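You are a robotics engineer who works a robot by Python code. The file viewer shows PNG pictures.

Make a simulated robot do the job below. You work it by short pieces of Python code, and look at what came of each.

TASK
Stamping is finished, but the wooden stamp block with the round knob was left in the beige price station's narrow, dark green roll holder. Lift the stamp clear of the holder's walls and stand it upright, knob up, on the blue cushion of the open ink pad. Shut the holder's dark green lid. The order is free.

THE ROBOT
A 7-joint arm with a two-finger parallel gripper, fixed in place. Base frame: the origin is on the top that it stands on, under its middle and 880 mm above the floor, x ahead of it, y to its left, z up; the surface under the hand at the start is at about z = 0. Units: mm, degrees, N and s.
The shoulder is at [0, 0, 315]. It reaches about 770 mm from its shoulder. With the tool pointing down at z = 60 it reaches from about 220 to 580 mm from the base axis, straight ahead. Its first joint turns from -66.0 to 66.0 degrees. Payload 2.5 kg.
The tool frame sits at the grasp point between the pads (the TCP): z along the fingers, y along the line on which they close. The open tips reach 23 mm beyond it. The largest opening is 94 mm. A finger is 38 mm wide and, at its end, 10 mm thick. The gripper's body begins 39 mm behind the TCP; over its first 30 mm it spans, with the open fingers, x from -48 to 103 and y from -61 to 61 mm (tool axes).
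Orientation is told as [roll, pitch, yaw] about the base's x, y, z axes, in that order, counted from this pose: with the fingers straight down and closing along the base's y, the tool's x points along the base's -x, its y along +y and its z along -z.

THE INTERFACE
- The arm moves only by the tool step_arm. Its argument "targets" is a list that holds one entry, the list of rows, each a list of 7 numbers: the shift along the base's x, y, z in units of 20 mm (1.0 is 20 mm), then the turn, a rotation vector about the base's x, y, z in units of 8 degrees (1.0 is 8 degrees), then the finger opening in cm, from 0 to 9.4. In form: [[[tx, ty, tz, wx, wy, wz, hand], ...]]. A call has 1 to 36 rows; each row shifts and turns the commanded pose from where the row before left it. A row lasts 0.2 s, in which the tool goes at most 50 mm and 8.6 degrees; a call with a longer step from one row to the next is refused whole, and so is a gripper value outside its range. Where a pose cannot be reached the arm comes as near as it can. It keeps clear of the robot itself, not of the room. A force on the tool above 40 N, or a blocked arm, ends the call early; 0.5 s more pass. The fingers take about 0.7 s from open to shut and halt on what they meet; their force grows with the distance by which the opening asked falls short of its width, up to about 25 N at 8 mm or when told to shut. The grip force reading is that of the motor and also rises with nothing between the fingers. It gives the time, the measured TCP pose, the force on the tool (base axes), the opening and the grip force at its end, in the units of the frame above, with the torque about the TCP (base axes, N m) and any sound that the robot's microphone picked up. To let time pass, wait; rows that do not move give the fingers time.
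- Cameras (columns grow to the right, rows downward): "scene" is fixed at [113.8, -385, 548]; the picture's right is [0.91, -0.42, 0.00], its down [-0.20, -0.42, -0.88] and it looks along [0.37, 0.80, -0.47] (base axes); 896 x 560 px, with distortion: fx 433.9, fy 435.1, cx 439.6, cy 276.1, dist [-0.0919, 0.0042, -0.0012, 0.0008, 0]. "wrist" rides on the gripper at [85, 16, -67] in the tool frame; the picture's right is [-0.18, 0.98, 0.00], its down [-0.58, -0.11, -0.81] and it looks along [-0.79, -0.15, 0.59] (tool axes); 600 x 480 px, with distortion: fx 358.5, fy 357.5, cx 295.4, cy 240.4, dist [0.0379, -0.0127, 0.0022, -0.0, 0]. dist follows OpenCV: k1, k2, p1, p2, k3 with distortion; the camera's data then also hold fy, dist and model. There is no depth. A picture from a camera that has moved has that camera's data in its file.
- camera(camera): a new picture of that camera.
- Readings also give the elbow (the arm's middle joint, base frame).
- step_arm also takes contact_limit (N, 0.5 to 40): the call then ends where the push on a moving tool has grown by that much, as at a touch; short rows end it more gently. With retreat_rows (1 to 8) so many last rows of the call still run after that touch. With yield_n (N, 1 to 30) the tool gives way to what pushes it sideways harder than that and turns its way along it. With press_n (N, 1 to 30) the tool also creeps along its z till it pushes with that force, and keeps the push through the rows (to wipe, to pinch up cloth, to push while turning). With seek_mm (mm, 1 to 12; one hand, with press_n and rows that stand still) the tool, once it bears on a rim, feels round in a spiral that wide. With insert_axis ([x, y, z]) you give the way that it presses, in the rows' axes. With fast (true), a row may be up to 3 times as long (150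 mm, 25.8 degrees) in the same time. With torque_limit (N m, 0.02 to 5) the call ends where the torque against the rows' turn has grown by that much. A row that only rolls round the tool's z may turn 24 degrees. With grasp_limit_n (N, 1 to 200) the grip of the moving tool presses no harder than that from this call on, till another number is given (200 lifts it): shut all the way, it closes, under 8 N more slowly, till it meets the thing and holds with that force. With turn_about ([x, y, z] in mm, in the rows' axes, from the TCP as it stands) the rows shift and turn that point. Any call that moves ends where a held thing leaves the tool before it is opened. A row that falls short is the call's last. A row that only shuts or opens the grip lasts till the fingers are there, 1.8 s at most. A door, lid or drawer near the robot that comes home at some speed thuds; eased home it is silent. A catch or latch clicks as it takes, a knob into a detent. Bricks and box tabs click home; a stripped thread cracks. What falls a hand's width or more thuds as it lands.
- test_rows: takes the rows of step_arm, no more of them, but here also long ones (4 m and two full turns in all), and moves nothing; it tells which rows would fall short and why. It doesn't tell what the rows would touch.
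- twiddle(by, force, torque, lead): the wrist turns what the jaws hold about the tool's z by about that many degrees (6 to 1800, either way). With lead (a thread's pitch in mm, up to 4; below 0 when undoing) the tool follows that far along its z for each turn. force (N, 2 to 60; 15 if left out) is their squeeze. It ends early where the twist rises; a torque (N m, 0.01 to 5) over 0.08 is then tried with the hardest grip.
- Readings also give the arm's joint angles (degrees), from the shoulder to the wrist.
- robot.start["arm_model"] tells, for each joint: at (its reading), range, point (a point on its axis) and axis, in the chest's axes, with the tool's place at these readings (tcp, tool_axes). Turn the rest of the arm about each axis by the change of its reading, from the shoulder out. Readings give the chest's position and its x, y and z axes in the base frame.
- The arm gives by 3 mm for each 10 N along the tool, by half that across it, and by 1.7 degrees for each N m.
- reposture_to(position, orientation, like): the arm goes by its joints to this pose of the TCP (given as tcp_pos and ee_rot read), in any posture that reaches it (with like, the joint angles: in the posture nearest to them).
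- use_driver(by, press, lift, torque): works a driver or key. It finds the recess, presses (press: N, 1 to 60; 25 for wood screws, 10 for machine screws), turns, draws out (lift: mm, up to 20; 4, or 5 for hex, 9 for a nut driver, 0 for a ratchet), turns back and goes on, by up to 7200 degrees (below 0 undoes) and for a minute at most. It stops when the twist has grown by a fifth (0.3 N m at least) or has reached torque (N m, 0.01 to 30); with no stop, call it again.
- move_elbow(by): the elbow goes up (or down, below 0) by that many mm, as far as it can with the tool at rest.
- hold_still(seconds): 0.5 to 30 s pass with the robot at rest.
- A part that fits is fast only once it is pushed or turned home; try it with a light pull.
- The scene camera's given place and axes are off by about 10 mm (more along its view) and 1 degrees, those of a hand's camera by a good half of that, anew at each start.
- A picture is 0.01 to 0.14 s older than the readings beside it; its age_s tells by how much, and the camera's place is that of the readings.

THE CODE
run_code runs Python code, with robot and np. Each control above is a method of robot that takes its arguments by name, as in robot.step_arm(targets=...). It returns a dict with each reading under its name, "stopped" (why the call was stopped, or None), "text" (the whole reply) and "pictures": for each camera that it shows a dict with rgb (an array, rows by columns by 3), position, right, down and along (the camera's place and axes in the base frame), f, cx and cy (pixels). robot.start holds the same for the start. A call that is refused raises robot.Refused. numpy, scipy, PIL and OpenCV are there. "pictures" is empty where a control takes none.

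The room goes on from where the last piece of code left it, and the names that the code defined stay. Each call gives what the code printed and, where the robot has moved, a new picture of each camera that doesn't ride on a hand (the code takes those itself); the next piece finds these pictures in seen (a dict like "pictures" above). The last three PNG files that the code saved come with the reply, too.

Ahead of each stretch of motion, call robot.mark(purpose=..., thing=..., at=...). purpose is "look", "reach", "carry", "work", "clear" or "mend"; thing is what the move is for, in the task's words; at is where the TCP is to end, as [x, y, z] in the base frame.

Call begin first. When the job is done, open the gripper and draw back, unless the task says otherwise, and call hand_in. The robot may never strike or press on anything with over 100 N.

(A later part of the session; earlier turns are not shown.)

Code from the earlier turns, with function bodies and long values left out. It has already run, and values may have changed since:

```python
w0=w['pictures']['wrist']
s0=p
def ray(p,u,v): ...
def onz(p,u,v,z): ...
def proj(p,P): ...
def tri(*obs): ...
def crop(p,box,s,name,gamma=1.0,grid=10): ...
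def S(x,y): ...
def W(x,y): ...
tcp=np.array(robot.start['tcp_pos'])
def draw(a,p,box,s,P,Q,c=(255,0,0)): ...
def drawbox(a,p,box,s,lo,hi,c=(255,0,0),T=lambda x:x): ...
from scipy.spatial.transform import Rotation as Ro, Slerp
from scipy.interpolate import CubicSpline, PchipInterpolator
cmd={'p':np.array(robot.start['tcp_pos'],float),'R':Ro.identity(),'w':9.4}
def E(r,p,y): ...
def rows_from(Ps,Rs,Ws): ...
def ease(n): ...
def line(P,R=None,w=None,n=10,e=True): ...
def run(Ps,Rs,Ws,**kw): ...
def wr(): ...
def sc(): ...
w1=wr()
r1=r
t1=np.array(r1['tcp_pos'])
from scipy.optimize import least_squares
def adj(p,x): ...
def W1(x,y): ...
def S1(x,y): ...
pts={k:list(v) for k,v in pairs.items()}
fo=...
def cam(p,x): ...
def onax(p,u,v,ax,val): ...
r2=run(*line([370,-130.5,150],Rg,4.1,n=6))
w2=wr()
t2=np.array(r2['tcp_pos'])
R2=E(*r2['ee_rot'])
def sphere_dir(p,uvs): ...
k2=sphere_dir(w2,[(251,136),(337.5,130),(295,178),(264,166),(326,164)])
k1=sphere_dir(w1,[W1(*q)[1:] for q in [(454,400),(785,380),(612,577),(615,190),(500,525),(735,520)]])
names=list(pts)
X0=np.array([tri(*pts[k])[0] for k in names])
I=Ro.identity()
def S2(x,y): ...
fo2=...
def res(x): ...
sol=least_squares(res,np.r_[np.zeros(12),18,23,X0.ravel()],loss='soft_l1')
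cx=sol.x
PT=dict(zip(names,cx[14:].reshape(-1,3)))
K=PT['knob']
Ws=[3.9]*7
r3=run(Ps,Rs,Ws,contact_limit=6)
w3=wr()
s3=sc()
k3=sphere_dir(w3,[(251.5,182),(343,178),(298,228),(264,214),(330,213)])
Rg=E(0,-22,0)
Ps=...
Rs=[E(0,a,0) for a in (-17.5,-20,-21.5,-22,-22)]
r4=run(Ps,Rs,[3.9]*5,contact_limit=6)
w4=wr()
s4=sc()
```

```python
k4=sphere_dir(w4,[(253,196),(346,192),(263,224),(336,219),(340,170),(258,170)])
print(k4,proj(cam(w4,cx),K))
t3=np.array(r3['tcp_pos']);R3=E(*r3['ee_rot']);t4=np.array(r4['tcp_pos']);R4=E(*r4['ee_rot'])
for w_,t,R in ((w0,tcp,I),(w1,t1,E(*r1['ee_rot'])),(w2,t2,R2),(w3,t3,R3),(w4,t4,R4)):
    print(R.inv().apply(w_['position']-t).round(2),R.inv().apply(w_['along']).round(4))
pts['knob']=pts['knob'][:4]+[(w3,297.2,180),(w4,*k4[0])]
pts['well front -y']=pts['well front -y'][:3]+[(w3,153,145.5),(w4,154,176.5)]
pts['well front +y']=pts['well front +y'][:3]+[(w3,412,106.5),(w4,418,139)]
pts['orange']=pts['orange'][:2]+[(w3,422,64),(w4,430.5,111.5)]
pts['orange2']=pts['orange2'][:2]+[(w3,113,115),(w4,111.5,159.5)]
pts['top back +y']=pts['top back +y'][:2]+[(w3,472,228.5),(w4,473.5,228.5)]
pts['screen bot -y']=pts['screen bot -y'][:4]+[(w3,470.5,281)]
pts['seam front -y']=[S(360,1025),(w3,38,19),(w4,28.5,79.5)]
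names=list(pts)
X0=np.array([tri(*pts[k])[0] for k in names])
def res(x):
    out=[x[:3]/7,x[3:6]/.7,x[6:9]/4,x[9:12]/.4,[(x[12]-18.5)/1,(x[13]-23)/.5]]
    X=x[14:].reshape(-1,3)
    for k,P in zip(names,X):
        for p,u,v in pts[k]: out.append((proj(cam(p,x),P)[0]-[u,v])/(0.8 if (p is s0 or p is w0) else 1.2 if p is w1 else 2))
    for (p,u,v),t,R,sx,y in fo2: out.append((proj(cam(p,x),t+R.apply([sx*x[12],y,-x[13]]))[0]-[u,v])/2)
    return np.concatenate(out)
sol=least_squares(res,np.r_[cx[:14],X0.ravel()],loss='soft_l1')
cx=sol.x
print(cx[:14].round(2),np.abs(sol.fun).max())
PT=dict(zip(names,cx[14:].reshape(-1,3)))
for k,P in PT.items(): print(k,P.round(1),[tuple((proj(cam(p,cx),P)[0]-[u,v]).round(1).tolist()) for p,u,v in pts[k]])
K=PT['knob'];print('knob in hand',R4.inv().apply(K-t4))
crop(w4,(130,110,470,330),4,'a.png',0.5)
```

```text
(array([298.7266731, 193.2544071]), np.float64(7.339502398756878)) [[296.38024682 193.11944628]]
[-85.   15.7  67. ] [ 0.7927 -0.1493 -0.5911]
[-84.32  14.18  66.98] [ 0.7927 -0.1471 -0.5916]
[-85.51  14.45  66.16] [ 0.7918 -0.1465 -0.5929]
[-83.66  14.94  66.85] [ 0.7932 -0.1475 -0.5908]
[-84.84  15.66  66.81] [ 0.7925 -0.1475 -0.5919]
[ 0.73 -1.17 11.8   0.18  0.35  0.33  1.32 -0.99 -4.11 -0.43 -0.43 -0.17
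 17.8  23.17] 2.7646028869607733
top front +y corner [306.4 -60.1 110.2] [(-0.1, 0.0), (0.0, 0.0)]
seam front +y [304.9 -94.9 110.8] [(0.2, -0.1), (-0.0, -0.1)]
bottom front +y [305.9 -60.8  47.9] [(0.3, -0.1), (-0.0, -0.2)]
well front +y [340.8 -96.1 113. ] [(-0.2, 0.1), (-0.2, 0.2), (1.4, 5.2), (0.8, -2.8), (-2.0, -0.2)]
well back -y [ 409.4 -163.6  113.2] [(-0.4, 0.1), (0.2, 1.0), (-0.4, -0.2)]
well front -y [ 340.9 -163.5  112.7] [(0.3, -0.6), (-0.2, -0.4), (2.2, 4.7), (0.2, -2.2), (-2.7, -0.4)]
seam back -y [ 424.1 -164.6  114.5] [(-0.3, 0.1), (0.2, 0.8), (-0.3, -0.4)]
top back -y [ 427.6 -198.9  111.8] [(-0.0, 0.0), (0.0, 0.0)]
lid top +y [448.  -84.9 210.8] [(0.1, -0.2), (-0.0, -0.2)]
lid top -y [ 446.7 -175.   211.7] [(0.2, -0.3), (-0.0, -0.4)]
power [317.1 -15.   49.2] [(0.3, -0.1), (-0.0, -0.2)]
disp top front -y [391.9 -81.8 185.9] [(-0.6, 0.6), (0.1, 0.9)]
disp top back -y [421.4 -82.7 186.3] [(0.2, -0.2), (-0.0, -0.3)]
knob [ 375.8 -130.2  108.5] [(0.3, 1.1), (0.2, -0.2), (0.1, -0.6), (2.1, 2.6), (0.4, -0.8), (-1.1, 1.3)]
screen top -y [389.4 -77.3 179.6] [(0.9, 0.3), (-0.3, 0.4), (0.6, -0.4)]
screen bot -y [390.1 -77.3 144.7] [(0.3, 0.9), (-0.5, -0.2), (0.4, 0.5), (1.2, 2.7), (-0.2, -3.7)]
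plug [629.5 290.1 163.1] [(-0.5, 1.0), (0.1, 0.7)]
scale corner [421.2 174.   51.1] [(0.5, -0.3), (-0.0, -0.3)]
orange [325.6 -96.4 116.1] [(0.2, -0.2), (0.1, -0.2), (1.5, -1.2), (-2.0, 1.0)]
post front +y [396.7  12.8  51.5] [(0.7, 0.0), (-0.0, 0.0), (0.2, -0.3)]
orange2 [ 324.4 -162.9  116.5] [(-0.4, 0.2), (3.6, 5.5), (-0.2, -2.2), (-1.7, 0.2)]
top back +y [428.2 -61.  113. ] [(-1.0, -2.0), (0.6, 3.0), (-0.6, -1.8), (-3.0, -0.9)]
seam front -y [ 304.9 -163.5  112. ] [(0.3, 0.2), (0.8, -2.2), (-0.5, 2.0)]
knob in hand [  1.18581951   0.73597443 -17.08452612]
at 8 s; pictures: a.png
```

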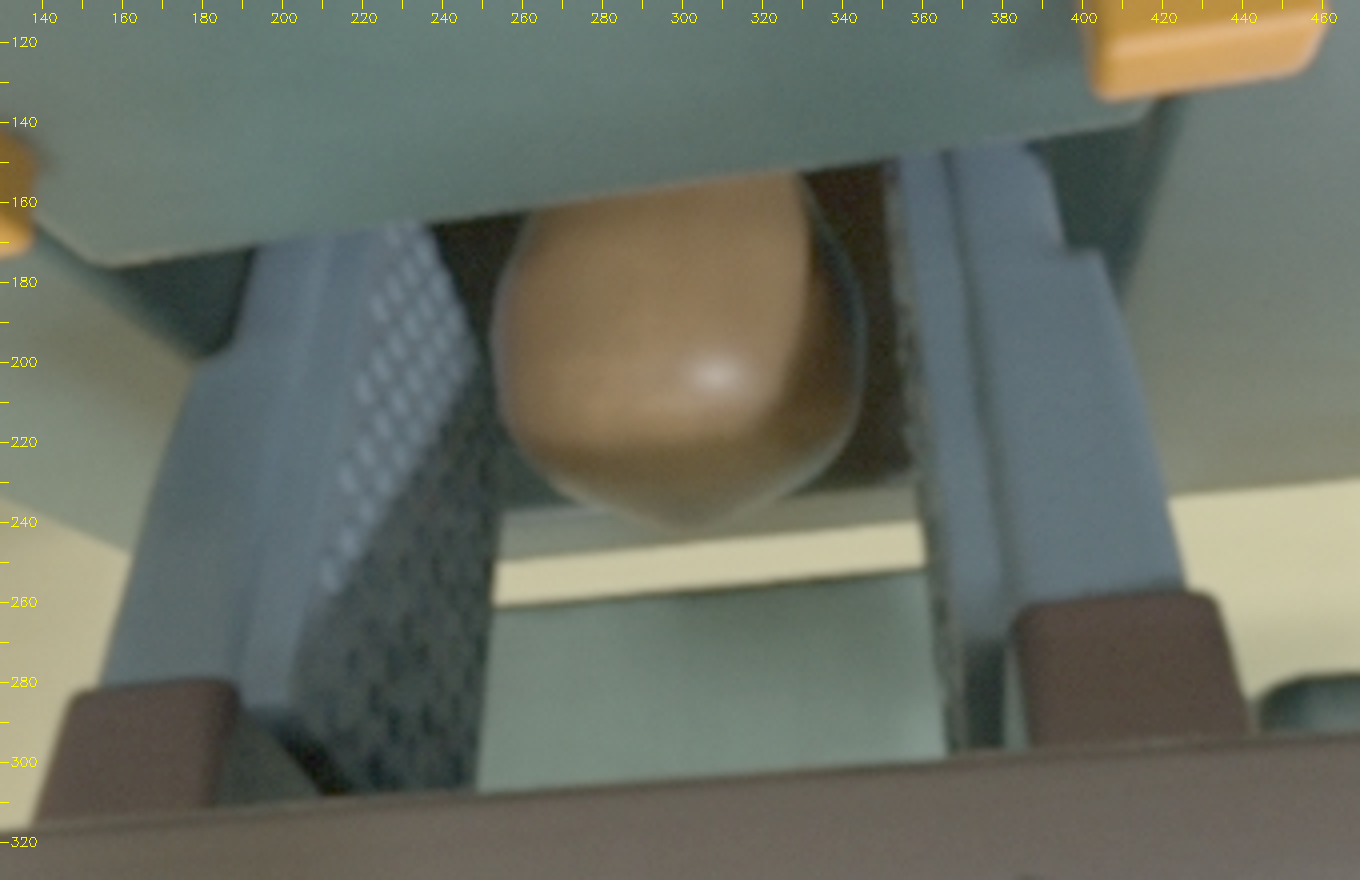

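```python
Rg=E(0,-21,0)
cmd['p']=np.array([368.8,-130.6,123.8]);cmd['R']=Rg
robot.mark(purpose='reach',thing='wooden stamp block',at=[370,-130,119])
Ps=[np.array(q) for q in [(369,-130.1,123.8),(369.3,-129.9,123.3),(369.7,-129.9,121.2),(370,-129.9,119)]]
r5=run(Ps,[Rg]*4,[3.55]*4,contact_limit=8)
if not r5['stopped']:
    r5=run([cmd['p']]*2,[Rg]*2,[0,0])
w5=wr();s5=sc()
crop(w5,(0,0,600,480),2,'a.png',0.6,20)
```

```text
time_s: 9.5
tcp_pos: [370.2, -129.1, 117.4]
ee_rot: [-0.3, -21.5, 0.0]
ft_force: [0.0, 0.6, -0.1]
moment: [0.03, 0.0, -0.02]
width: 36.0
grip_force: 0.1
joint angles: [33.1, 35.8, 11.8, 122.5, 32.0, 3.1, -56.3]
elbow: [168.4, -102.1, 544.5]
joints allow a turn about the tool's z of: [270.0, -220.0]
chest position: [0.1, 0.2, 315.0]
chest axes: [[1.0, 0.0, 0.0], [0.0, 1.0, 0.0], [0.0, 0.0, 1.0]]
time_s: 10.3
tcp_pos: [370.2, -129.3, 117.6]
ee_rot: [0.1, -21.6, -0.1]
ft_force: [0.4, -0.2, 0.2]
mean force: [0.2, 0.21, 0.24]
moment: [0.03, 0.02, -0.04]
width: 30.3
grip_force: 25.3
joint angles: [34.0, 35.9, 12.6, 122.5, 31.9, 3.1, -56.5]
elbow: [167.3, -101.4, 542.5]
joints allow a turn about the tool's z of: [270.0, -220.0]
chest position: [0.1, 0.2, 315.0]
chest axes: [[1.0, 0.0, 0.0], [0.0, 1.0, 0.0], [0.0, 0.0, 1.0]]
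at 10 s; pictures: scene, a.png
```

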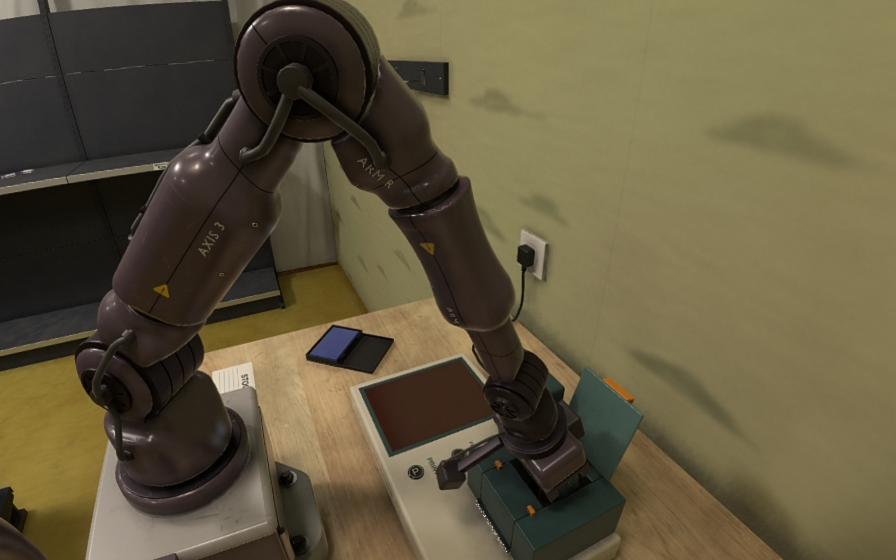

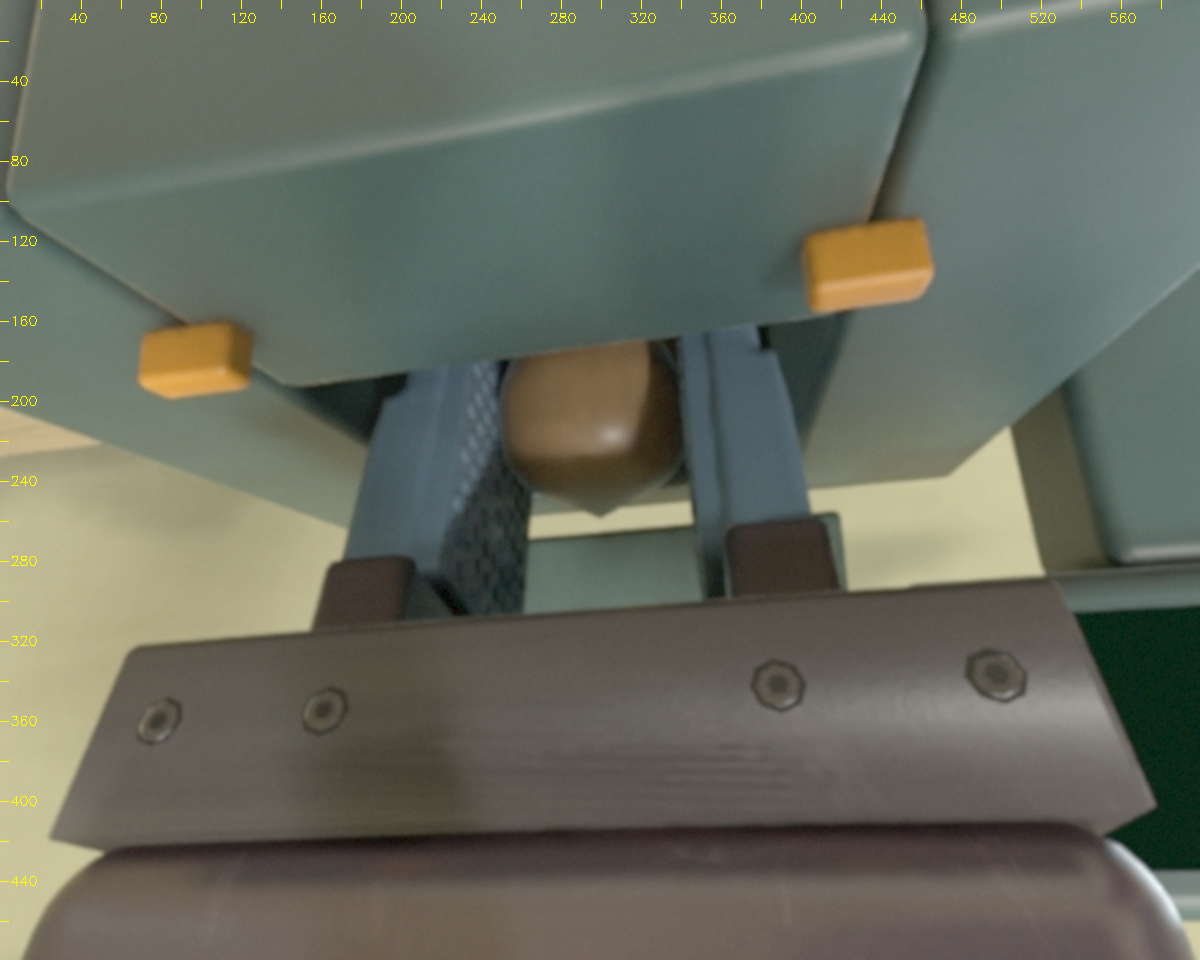

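```python
Rg=E(0,-21.5,0)
cmd['p']=np.array([370.0,-129.7,117.7]);cmd['R']=Rg
tg=np.array(r5['tcp_pos'])
robot.mark(purpose='carry',thing='wooden stamp block',at=[370,-129.7,205])
pl=line([370,-129.7,205],Rg,0,n=14)
print(robot.test_rows(targets=[rows_from(*pl)])['text'])
r6=run(*pl)
w6=wr();s6=sc()
crop(w6,(0,0,600,480),2,'a.png',0.6,20)
crop(s6,(480,350,630,530),7,'b.png',0.55)
```

```text
every row is in reach
time_s: 13.6
tcp_pos: [368.8, -129.7, 205.6]
ee_rot: [0.0, -21.6, 0.0]
ft_force: [-0.2, 0.6, -0.9]
moment: [0.0, -0.01, -0.02]
width: 30.3
grip_force: 25.3
joint angles: [23.0, 20.3, -0.1, 122.6, 26.5, 19.0, -46.8]
elbow: [119.7, -51.8, 588.6]
joints allow a turn about the tool's z of: [250.0, -180.0]
chest position: [0.1, 0.2, 315.0]
chest axes: [[1.0, 0.0, 0.0], [0.0, 1.0, 0.0], [0.0, 0.0, 1.0]]
at 14 s; pictures: scene, a.png, b.png
```

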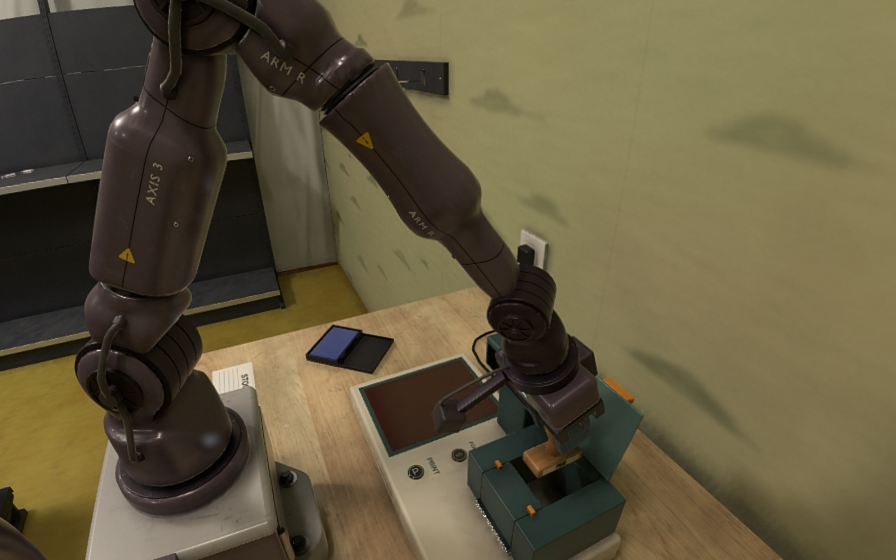

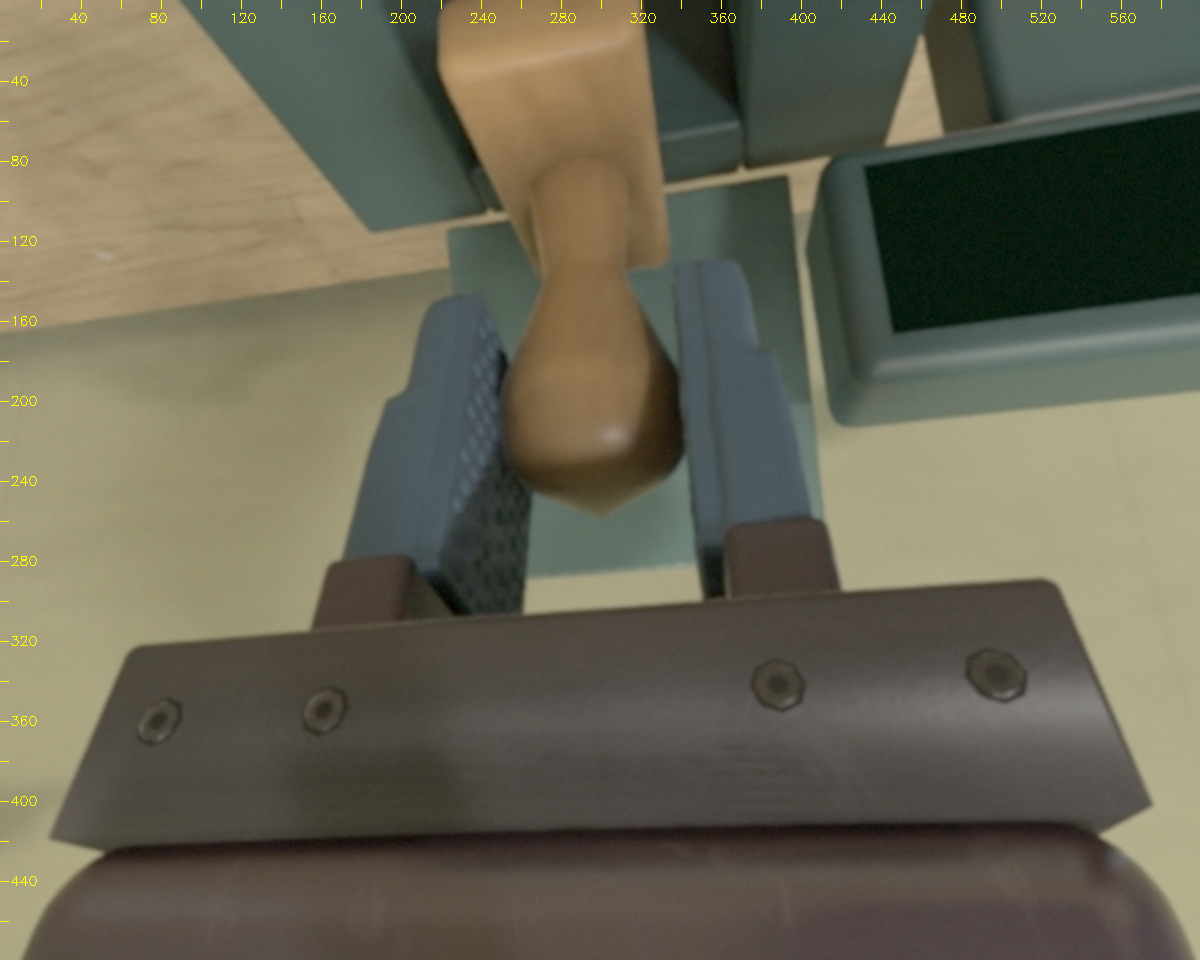

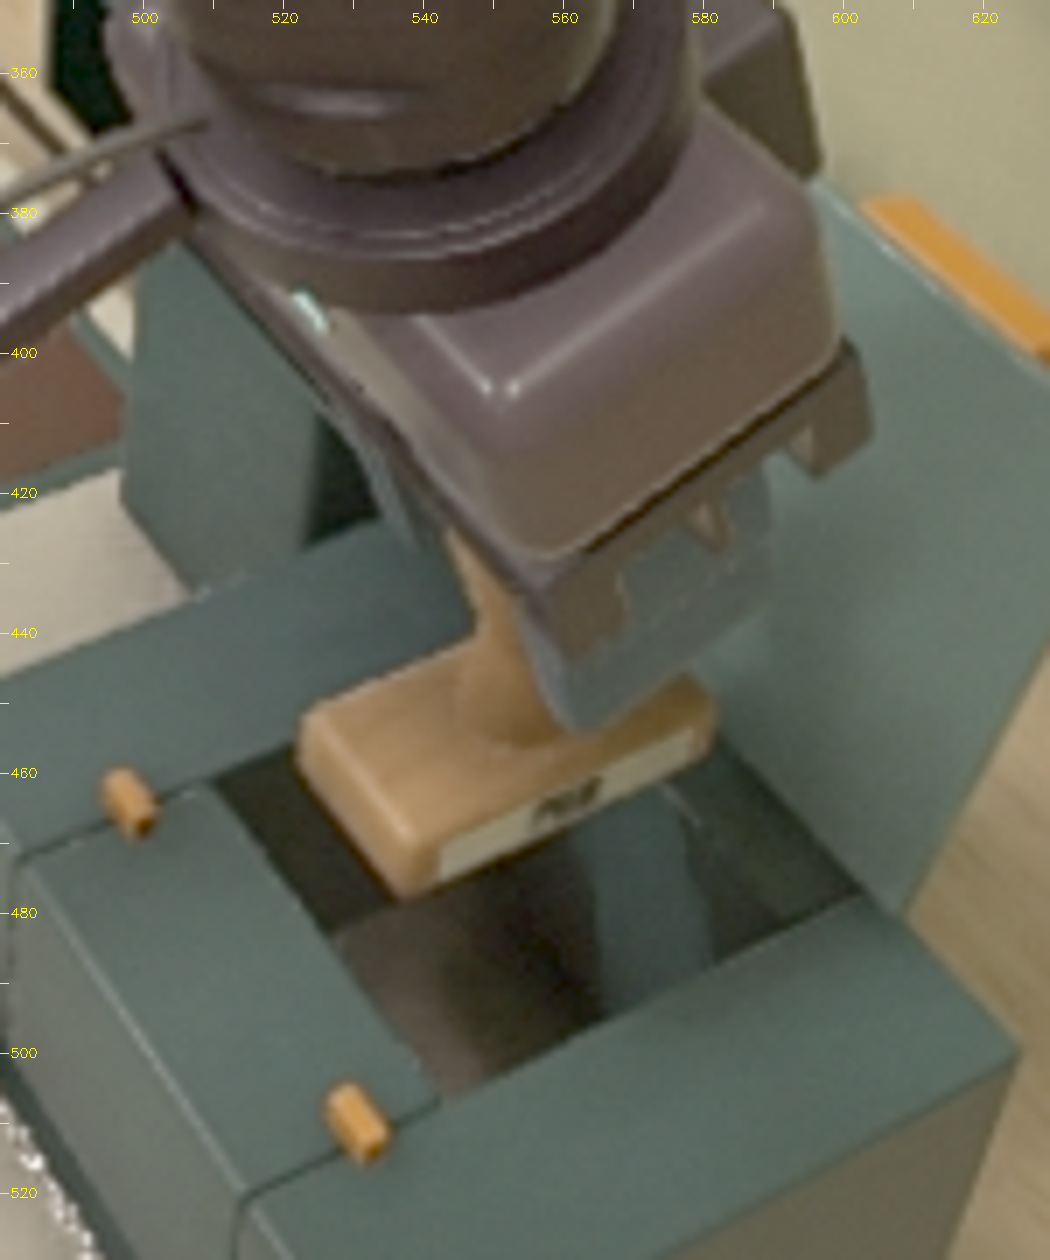

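```python
cs=cam(s0,cx)
padpx=[(280+x/8-.5,300+y/8-.5) for x,y in [(432,215),(632,255),(455,482),(232,437)]]
for z in (10,15,20):
    C=np.array([onz(cs,*q,z) for q in padpx]);d=(C[0]-C[3]+C[1]-C[2])/2;e=(C[1]-C[0]+C[2]-C[3])/2
    print(z,C.mean(0).round(1),np.linalg.norm(d).round(1),np.linalg.norm(e).round(1),np.degrees(np.arctan2(d[1],d[0])).round(1),np.degrees(np.arctan2(e[1],e[0])).round(1))
def S6(x,y): return (cs,480+x/7-.5,350+y/7-.5)
c6=cam(w6,cx)
print(tri(S6(310,718),(c6,316,16)),tri(S6(405,835),(c6,226,36)),tri(S6(715,705),(c6,270,138)))
print('lid low',tri((cs,*S(628,465)[1:]),(c6,394,87)),onax(c6,394,87,1,-85),onax(c6,222.5,114,1,-175),onax(c6,185,115.5,1,-199.5),onax(c6,300,286,0,447.5))
def spline(way,n,e=True):
    way=np.array(way,float);d=np.r_[0,np.cumsum(np.linalg.norm(np.diff(way,axis=0),axis=1))]
    f=CubicSpline(d/d[-1],way,bc_type='natural');s=ease(n) if e else np.arange(1,n+1)/n
    return list(f(s)),s
yawp=48
C=np.array([onz(cs,*q,14) for q in padpx]);pc=C.mean(0)
off=E(0,0,yawp).apply([5.6,0,0])
goal=np.r_[pc[:2]-off[:2],122]
Ps,s=spline([cmd['p'],[345,-95,220],[331,-30,228],[322,100,222],[285,260,190],[goal[0]+12,goal[1]-18,148],goal],20)
Rs=[E(0,-21.5,yawp*min(1,max(0,(k-.05)/.85))) for k in s]
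print(np.array(Ps).round(0))
print(robot.test_rows(targets=[rows_from(Ps+[goal-[0,0,45]],Rs+Rs[-1:],[0]*21)])['text'])
```

```text
10 [230.2 373.4  10. ] 101.4 61.6 48.3 -42.0
15 [229.2 366.4  15. ] 100.5 61.0 48.3 -42.0
20 [228.1 359.4  20. ] 99.5 60.4 48.3 -42.0
(array([ 343.4, -117.6,  151.9]), [1.2, 1.2]) (array([ 343. , -143.4,  152.9]), [1.1, 1.1]) (array([ 402.1, -145.2,  152. ]), [0.6, 0.6])
lid low (array([422.2, -86.2, 122.7]), [0.5, 0.5]) [427.47412647 -85.         119.37801926] [ 423.51584672 -175.          120.98294879] [ 429.44809905 -199.5         113.7002061 ] [ 447.5        -143.10927756  213.6258148 ]
[[ 368. -127.  206.]
 [ 361. -118.  211.]
 [ 351. -105.  217.]
 [ 341.  -84.  223.]
 [ 334.  -57.  227.]
 [ 330.  -23.  228.]
 [ 328.   13.  228.]
 [ 326.   52.  227.]
 [ 323.   91.  223.]
 [ 318.  132.  218.]
 [ 312.  172.  210.]
 [ 303.  210.  202.]
 [ 291.  246.  194.]
 [ 276.  280.  185.]
 [ 261.  308.  174.]
 [ 247.  330.  162.]
 [ 237.  346.  148.]
 [ 231.  356.  134.]
 [ 227.  362.  125.]
 [ 226.  364.  122.]]
every row is in reach
at 14 s; pictures: scene
```

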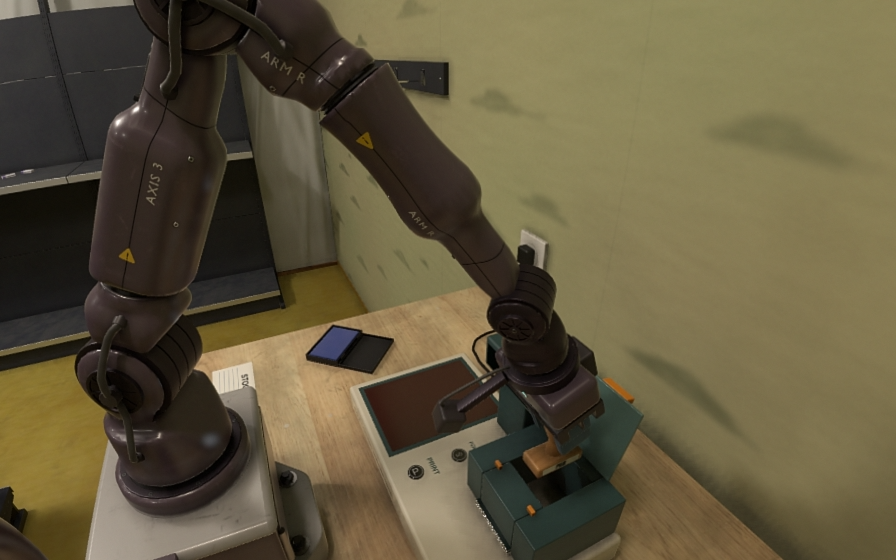

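```python
Ps,s=spline([cmd['p'],[339,-104,217],[326,-30,226],[324,100,222],[287,260,190],[goal[0]+12,goal[1]-18,148],goal],21)
Rs=[E(0,-21.5,yawp*min(1,max(0,(k-.05)/.85))) for k in s]
print(np.array(Ps).round(0)[:7])
tr=robot.test_rows(targets=[rows_from(Ps,Rs,[0]*21)])['text'];print(tr)
assert 'every row' in tr
robot.mark(purpose='carry',thing='wooden stamp block',at=[float(goal[0]),float(goal[1]),83])
r7=run(Ps,Rs,[0]*21)
w7=wr();s7=sc()
crop(w7,(0,0,600,480),2,'a.png',0.6,20)
crop(s7,(270,240,420,390),7,'b.png',0.6)
```

```text
[[ 367. -128.  206.]
 [ 358. -122.  209.]
 [ 346. -112.  214.]
 [ 334.  -95.  219.]
 [ 327.  -70.  223.]
 [ 326.  -38.  226.]
 [ 326.   -2.  227.]]
every row is in reach
time_s: 18.0
tcp_pos: [225.0, 363.7, 121.7]
ee_rot: [0.1, -21.4, 48.1]
ft_force: [0.1, -0.4, -1.7]
moment: [-0.02, 0.03, -0.02]
width: 30.3
grip_force: 24.6
joint angles: [-63.2, 37.8, -3.8, 115.2, -19.9, 6.5, 31.9]
elbow: [92.9, 181.5, 536.2]
joints allow a turn about the tool's z of: [150.0, -250.0]
chest position: [0.1, 0.2, 315.0]
chest axes: [[1.0, 0.0, 0.0], [0.0, 1.0, 0.0], [0.0, 0.0, 1.0]]
at 18 s; pictures: scene, a.png, b.png
```

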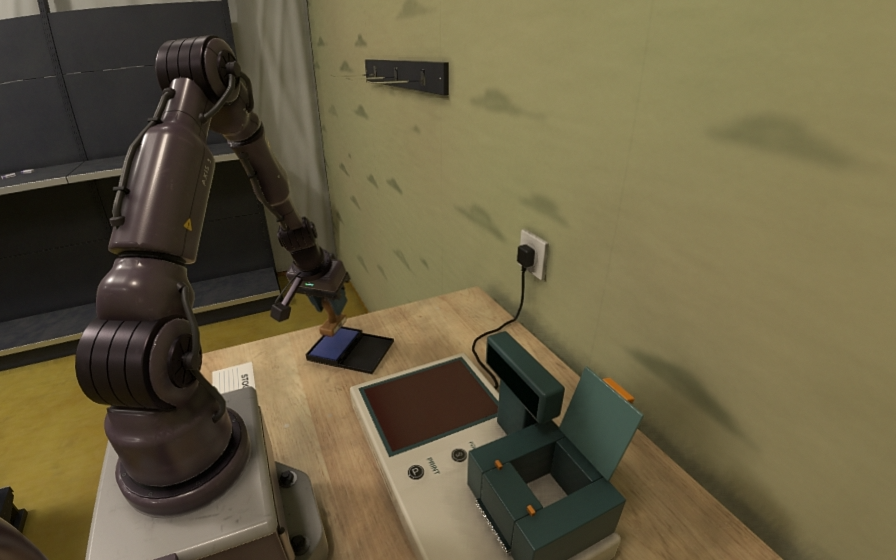

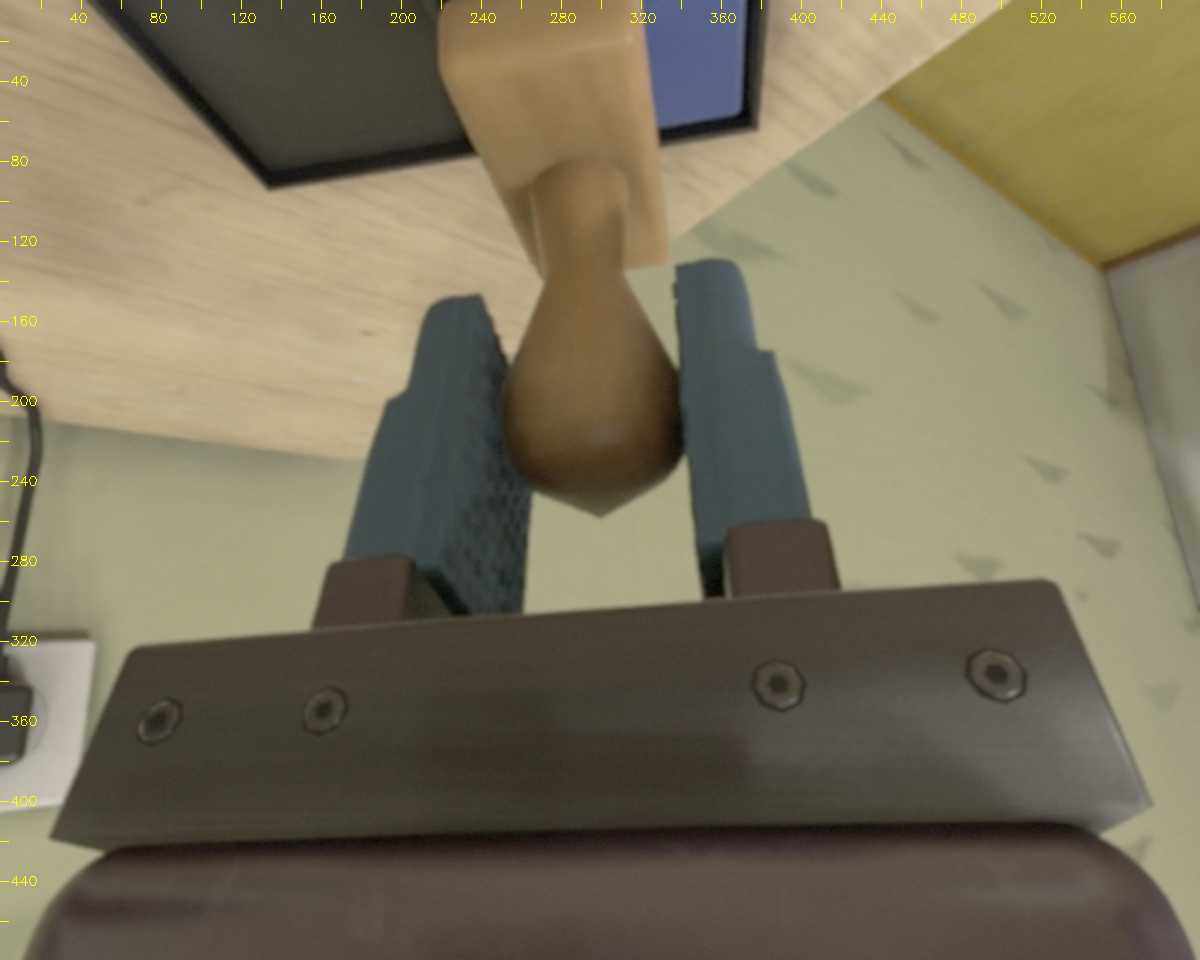

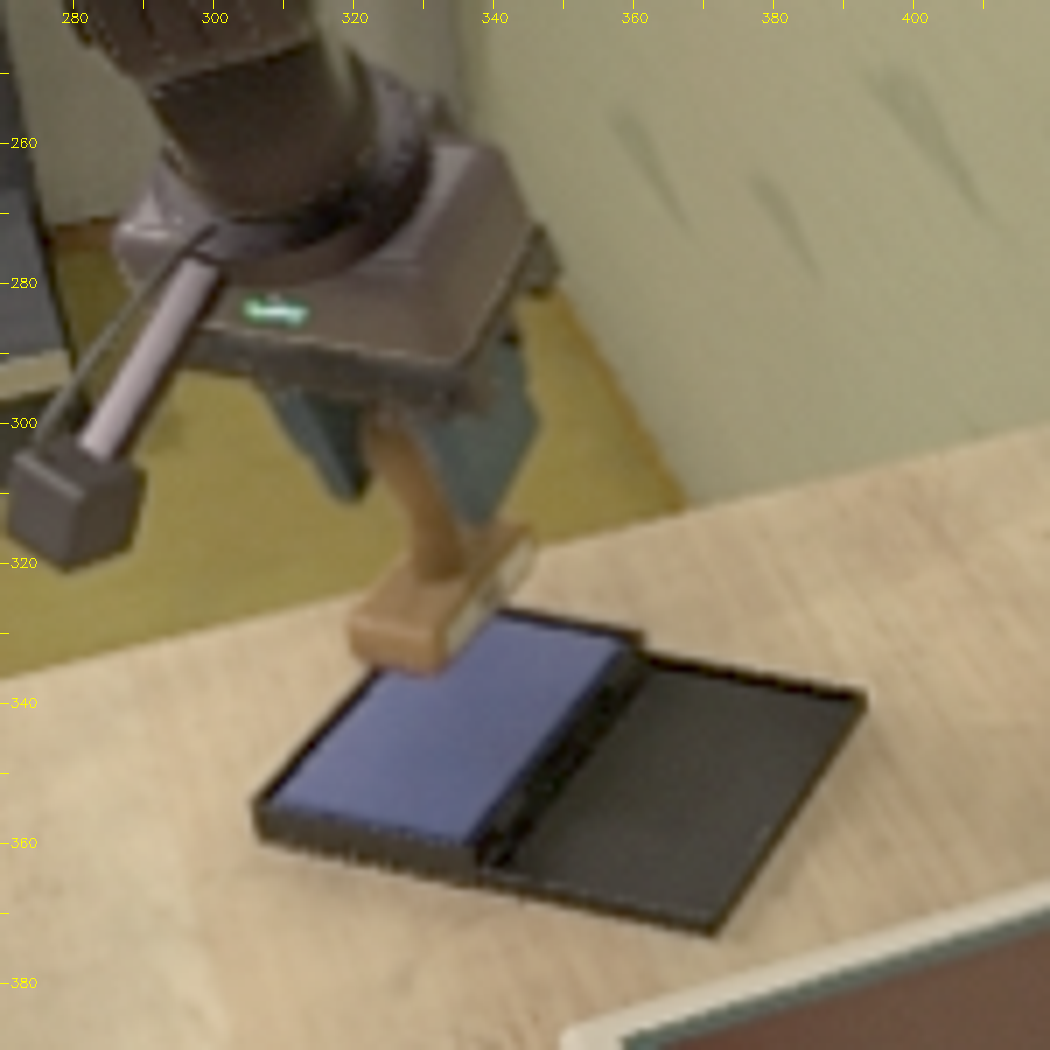

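```python
c7=cam(w7,cx);t7=np.array(r7['tcp_pos'])
def B(x,y): return (cs,280+x/8-.5,300+y/8-.5)
def S7(x,y): return (cs,270+x/7-.5,240+y/7-.5)
print('cushion corner',tri(B(432,215),(c7,371,57)))
print('tin corner',tri(B(424,197),(c7,379,64)))
print('lid corner',tri(B(912,312),(c7,134,94.5)))
Ry=E(0,0,48.1)
for z in (10,14,18):
    a=onz(c7,371,57,z);b=onz(c7,373,2,z);print(z,a.round(1),Ry.inv().apply(a-t7).round(1),Ry.inv().apply(b-t7).round(1))
t6=np.array(r6['tcp_pos'])
for q in ([343.4,-117.6,151.9],[343,-143.4,152.9],[402.1,-145.2,152]):
    P=t7+Ry.apply(np.array(q)-t6);print((proj(cs,P)[0]-[270,240]+.5)*7)
```

```text
cushion corner (array([242.8, 439.4,   5.4]), [0.2, 0.2])
tin corner (array([242.2, 445.1,   7.9]), [0.1, 0.1])
lid corner (array([347.8, 341.2,   4.7]), [0.1, 0.1])
10 [239.9 435.2  10. ] [  63.2   36.7 -111.7] [  29.1   36.7 -111.7]
14 [237.1 431.3  14. ] [  58.4   36.1 -107.7] [  25.3   36.2 -107.7]
18 [234.3 427.4  18. ] [  53.7   35.6 -103.7] [  21.5   35.6 -103.7]
[337.47570819 617.19690529]
[418.27929772 630.73552256]
[524.91142348 523.02978367]
at 18 s; pictures: none, as the robot has not moved
```

```python
p0=cmd['p'].copy();xy=p0[:2]+[-0.8,8.8]
zs=[117,112,107,102,97,93,89.5,86.5,84,82,80,78,76,74,72,70]
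Ps=[np.r_[p0[:2]+(xy-p0[:2])*min(1,(i+1)/5),z] for i,z in enumerate(zs)]
Rp=cmd['R']
robot.mark(purpose='carry',thing='wooden stamp block',at=[float(xy[0]),float(xy[1]),81])
r8=run(Ps,[Rp]*len(zs),[0]*len(zs),contact_limit=3.5)
w8=wr();s8=sc()
crop(w8,(0,0,600,480),2,'a.png',0.6,20)
crop(s8,(270,240,420,390),7,'b.png',0.6)
```

```text
time_s: 21.1
tcp_pos: [225.1, 372.3, 82.0]
ee_rot: [0.0, -21.6, 48.2]
ft_force: [-0.5, 1.0, 0.4]
moment: [0.02, -0.02, 0.04]
width: 30.3
grip_force: 25.1
joint angles: [-64.8, 45.2, -4.7, 112.0, -41.1, 2.6, 54.8]
elbow: [99.0, 206.9, 503.3]
joints allow a turn about the tool's z of: [120.0, -260.0]
chest position: [0.1, 0.2, 315.0]
chest axes: [[1.0, 0.0, 0.0], [0.0, 1.0, 0.0], [0.0, 0.0, 1.0]]
stopped in row 13: the force on the tool changed by as much as was asked; the commanded pose now lies on the row's line, as far along as the tool got
at 21 s; pictures: scene, a.png, b.png
```

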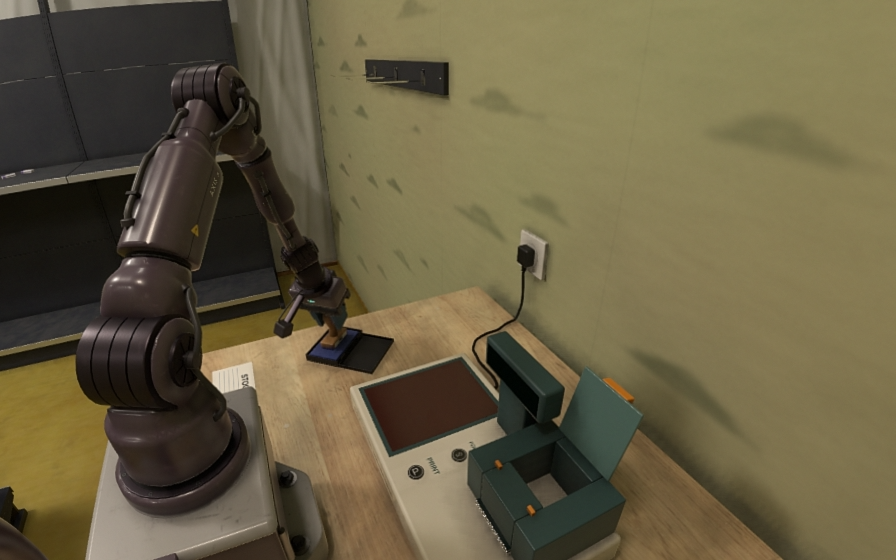

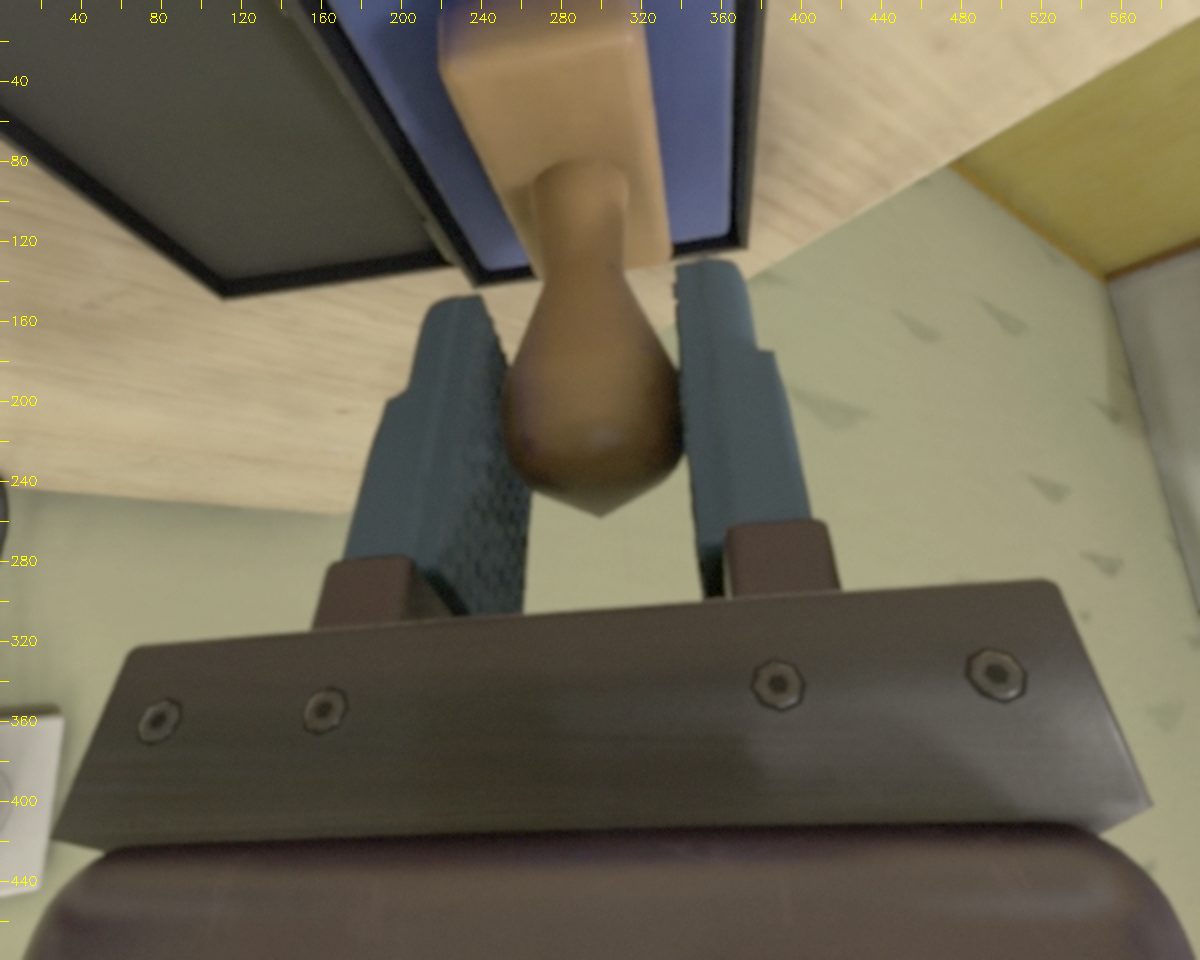

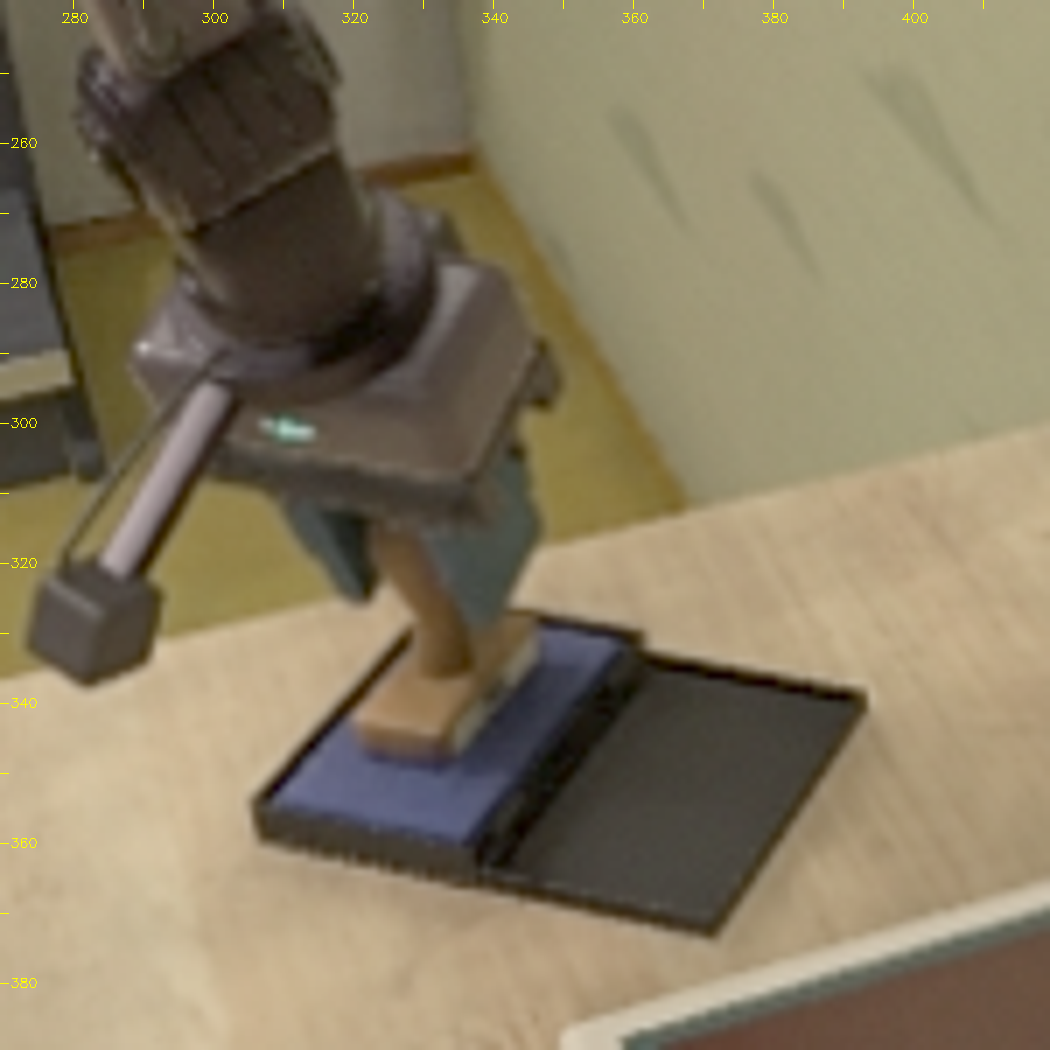

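```python
cmd['p']=np.array([xy[0],xy[1],81.5]);cmd['R']=Rp
p0=cmd['p'].copy()
c0=cam(w0,cx)
print('tab +y',tri((cs,*S(928,168)[1:]),(c0,*W(476,1292)[1:])),'tab -y',tri((cs,*S(1076,290)[1:]),(c0,*W(303,1320)[1:])))
print('tab root -y',tri((cs,*S(1036,306)[1:]),(c0,*W(258,1292)[1:])),onax(cs,*S(1066,316)[1:],1,-153))
robot.mark(purpose='clear',thing='wooden stamp block',at=[float(p0[0]),float(p0[1]),145])
Ps=[p0]*3+[p0+[0,0,d] for d in (6,20,41,63)]
r9=run(Ps,[Rp]*7,[5.5]*7)
s9=sc();w9=wr()
crop(s9,(270,240,420,390),7,'b.png',0.6)
crop(w9,(0,0,600,480),2,'a.png',0.6,20)
```

```text
tab +y (array([ 462.3, -110.2,  206.8]), [0.1, 0.1]) tab -y (array([ 461.6, -149.3,  208.4]), [0.4, 0.4])
tab root -y (array([ 450.5, -149.8,  209.8]), [0.5, 0.5]) [ 455.04279435 -153.          207.54163809]
time_s: 23.3
tcp_pos: [222.4, 369.8, 144.4]
ee_rot: [0.0, -21.6, 48.2]
ft_force: [-0.4, -1.4, 0.4]
moment: [0.02, 0.0, -0.01]
width: 55.2
grip_force: 0.0
joint angles: [-48.6, 35.2, 14.7, 114.7, -53.2, 15.7, 60.9]
elbow: [125.3, 150.1, 543.0]
joints allow a turn about the tool's z of: [140.0, -250.0]
chest position: [0.1, 0.2, 315.0]
chest axes: [[1.0, 0.0, 0.0], [0.0, 1.0, 0.0], [0.0, 0.0, 1.0]]
at 23 s; pictures: scene, b.png, a.png
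```

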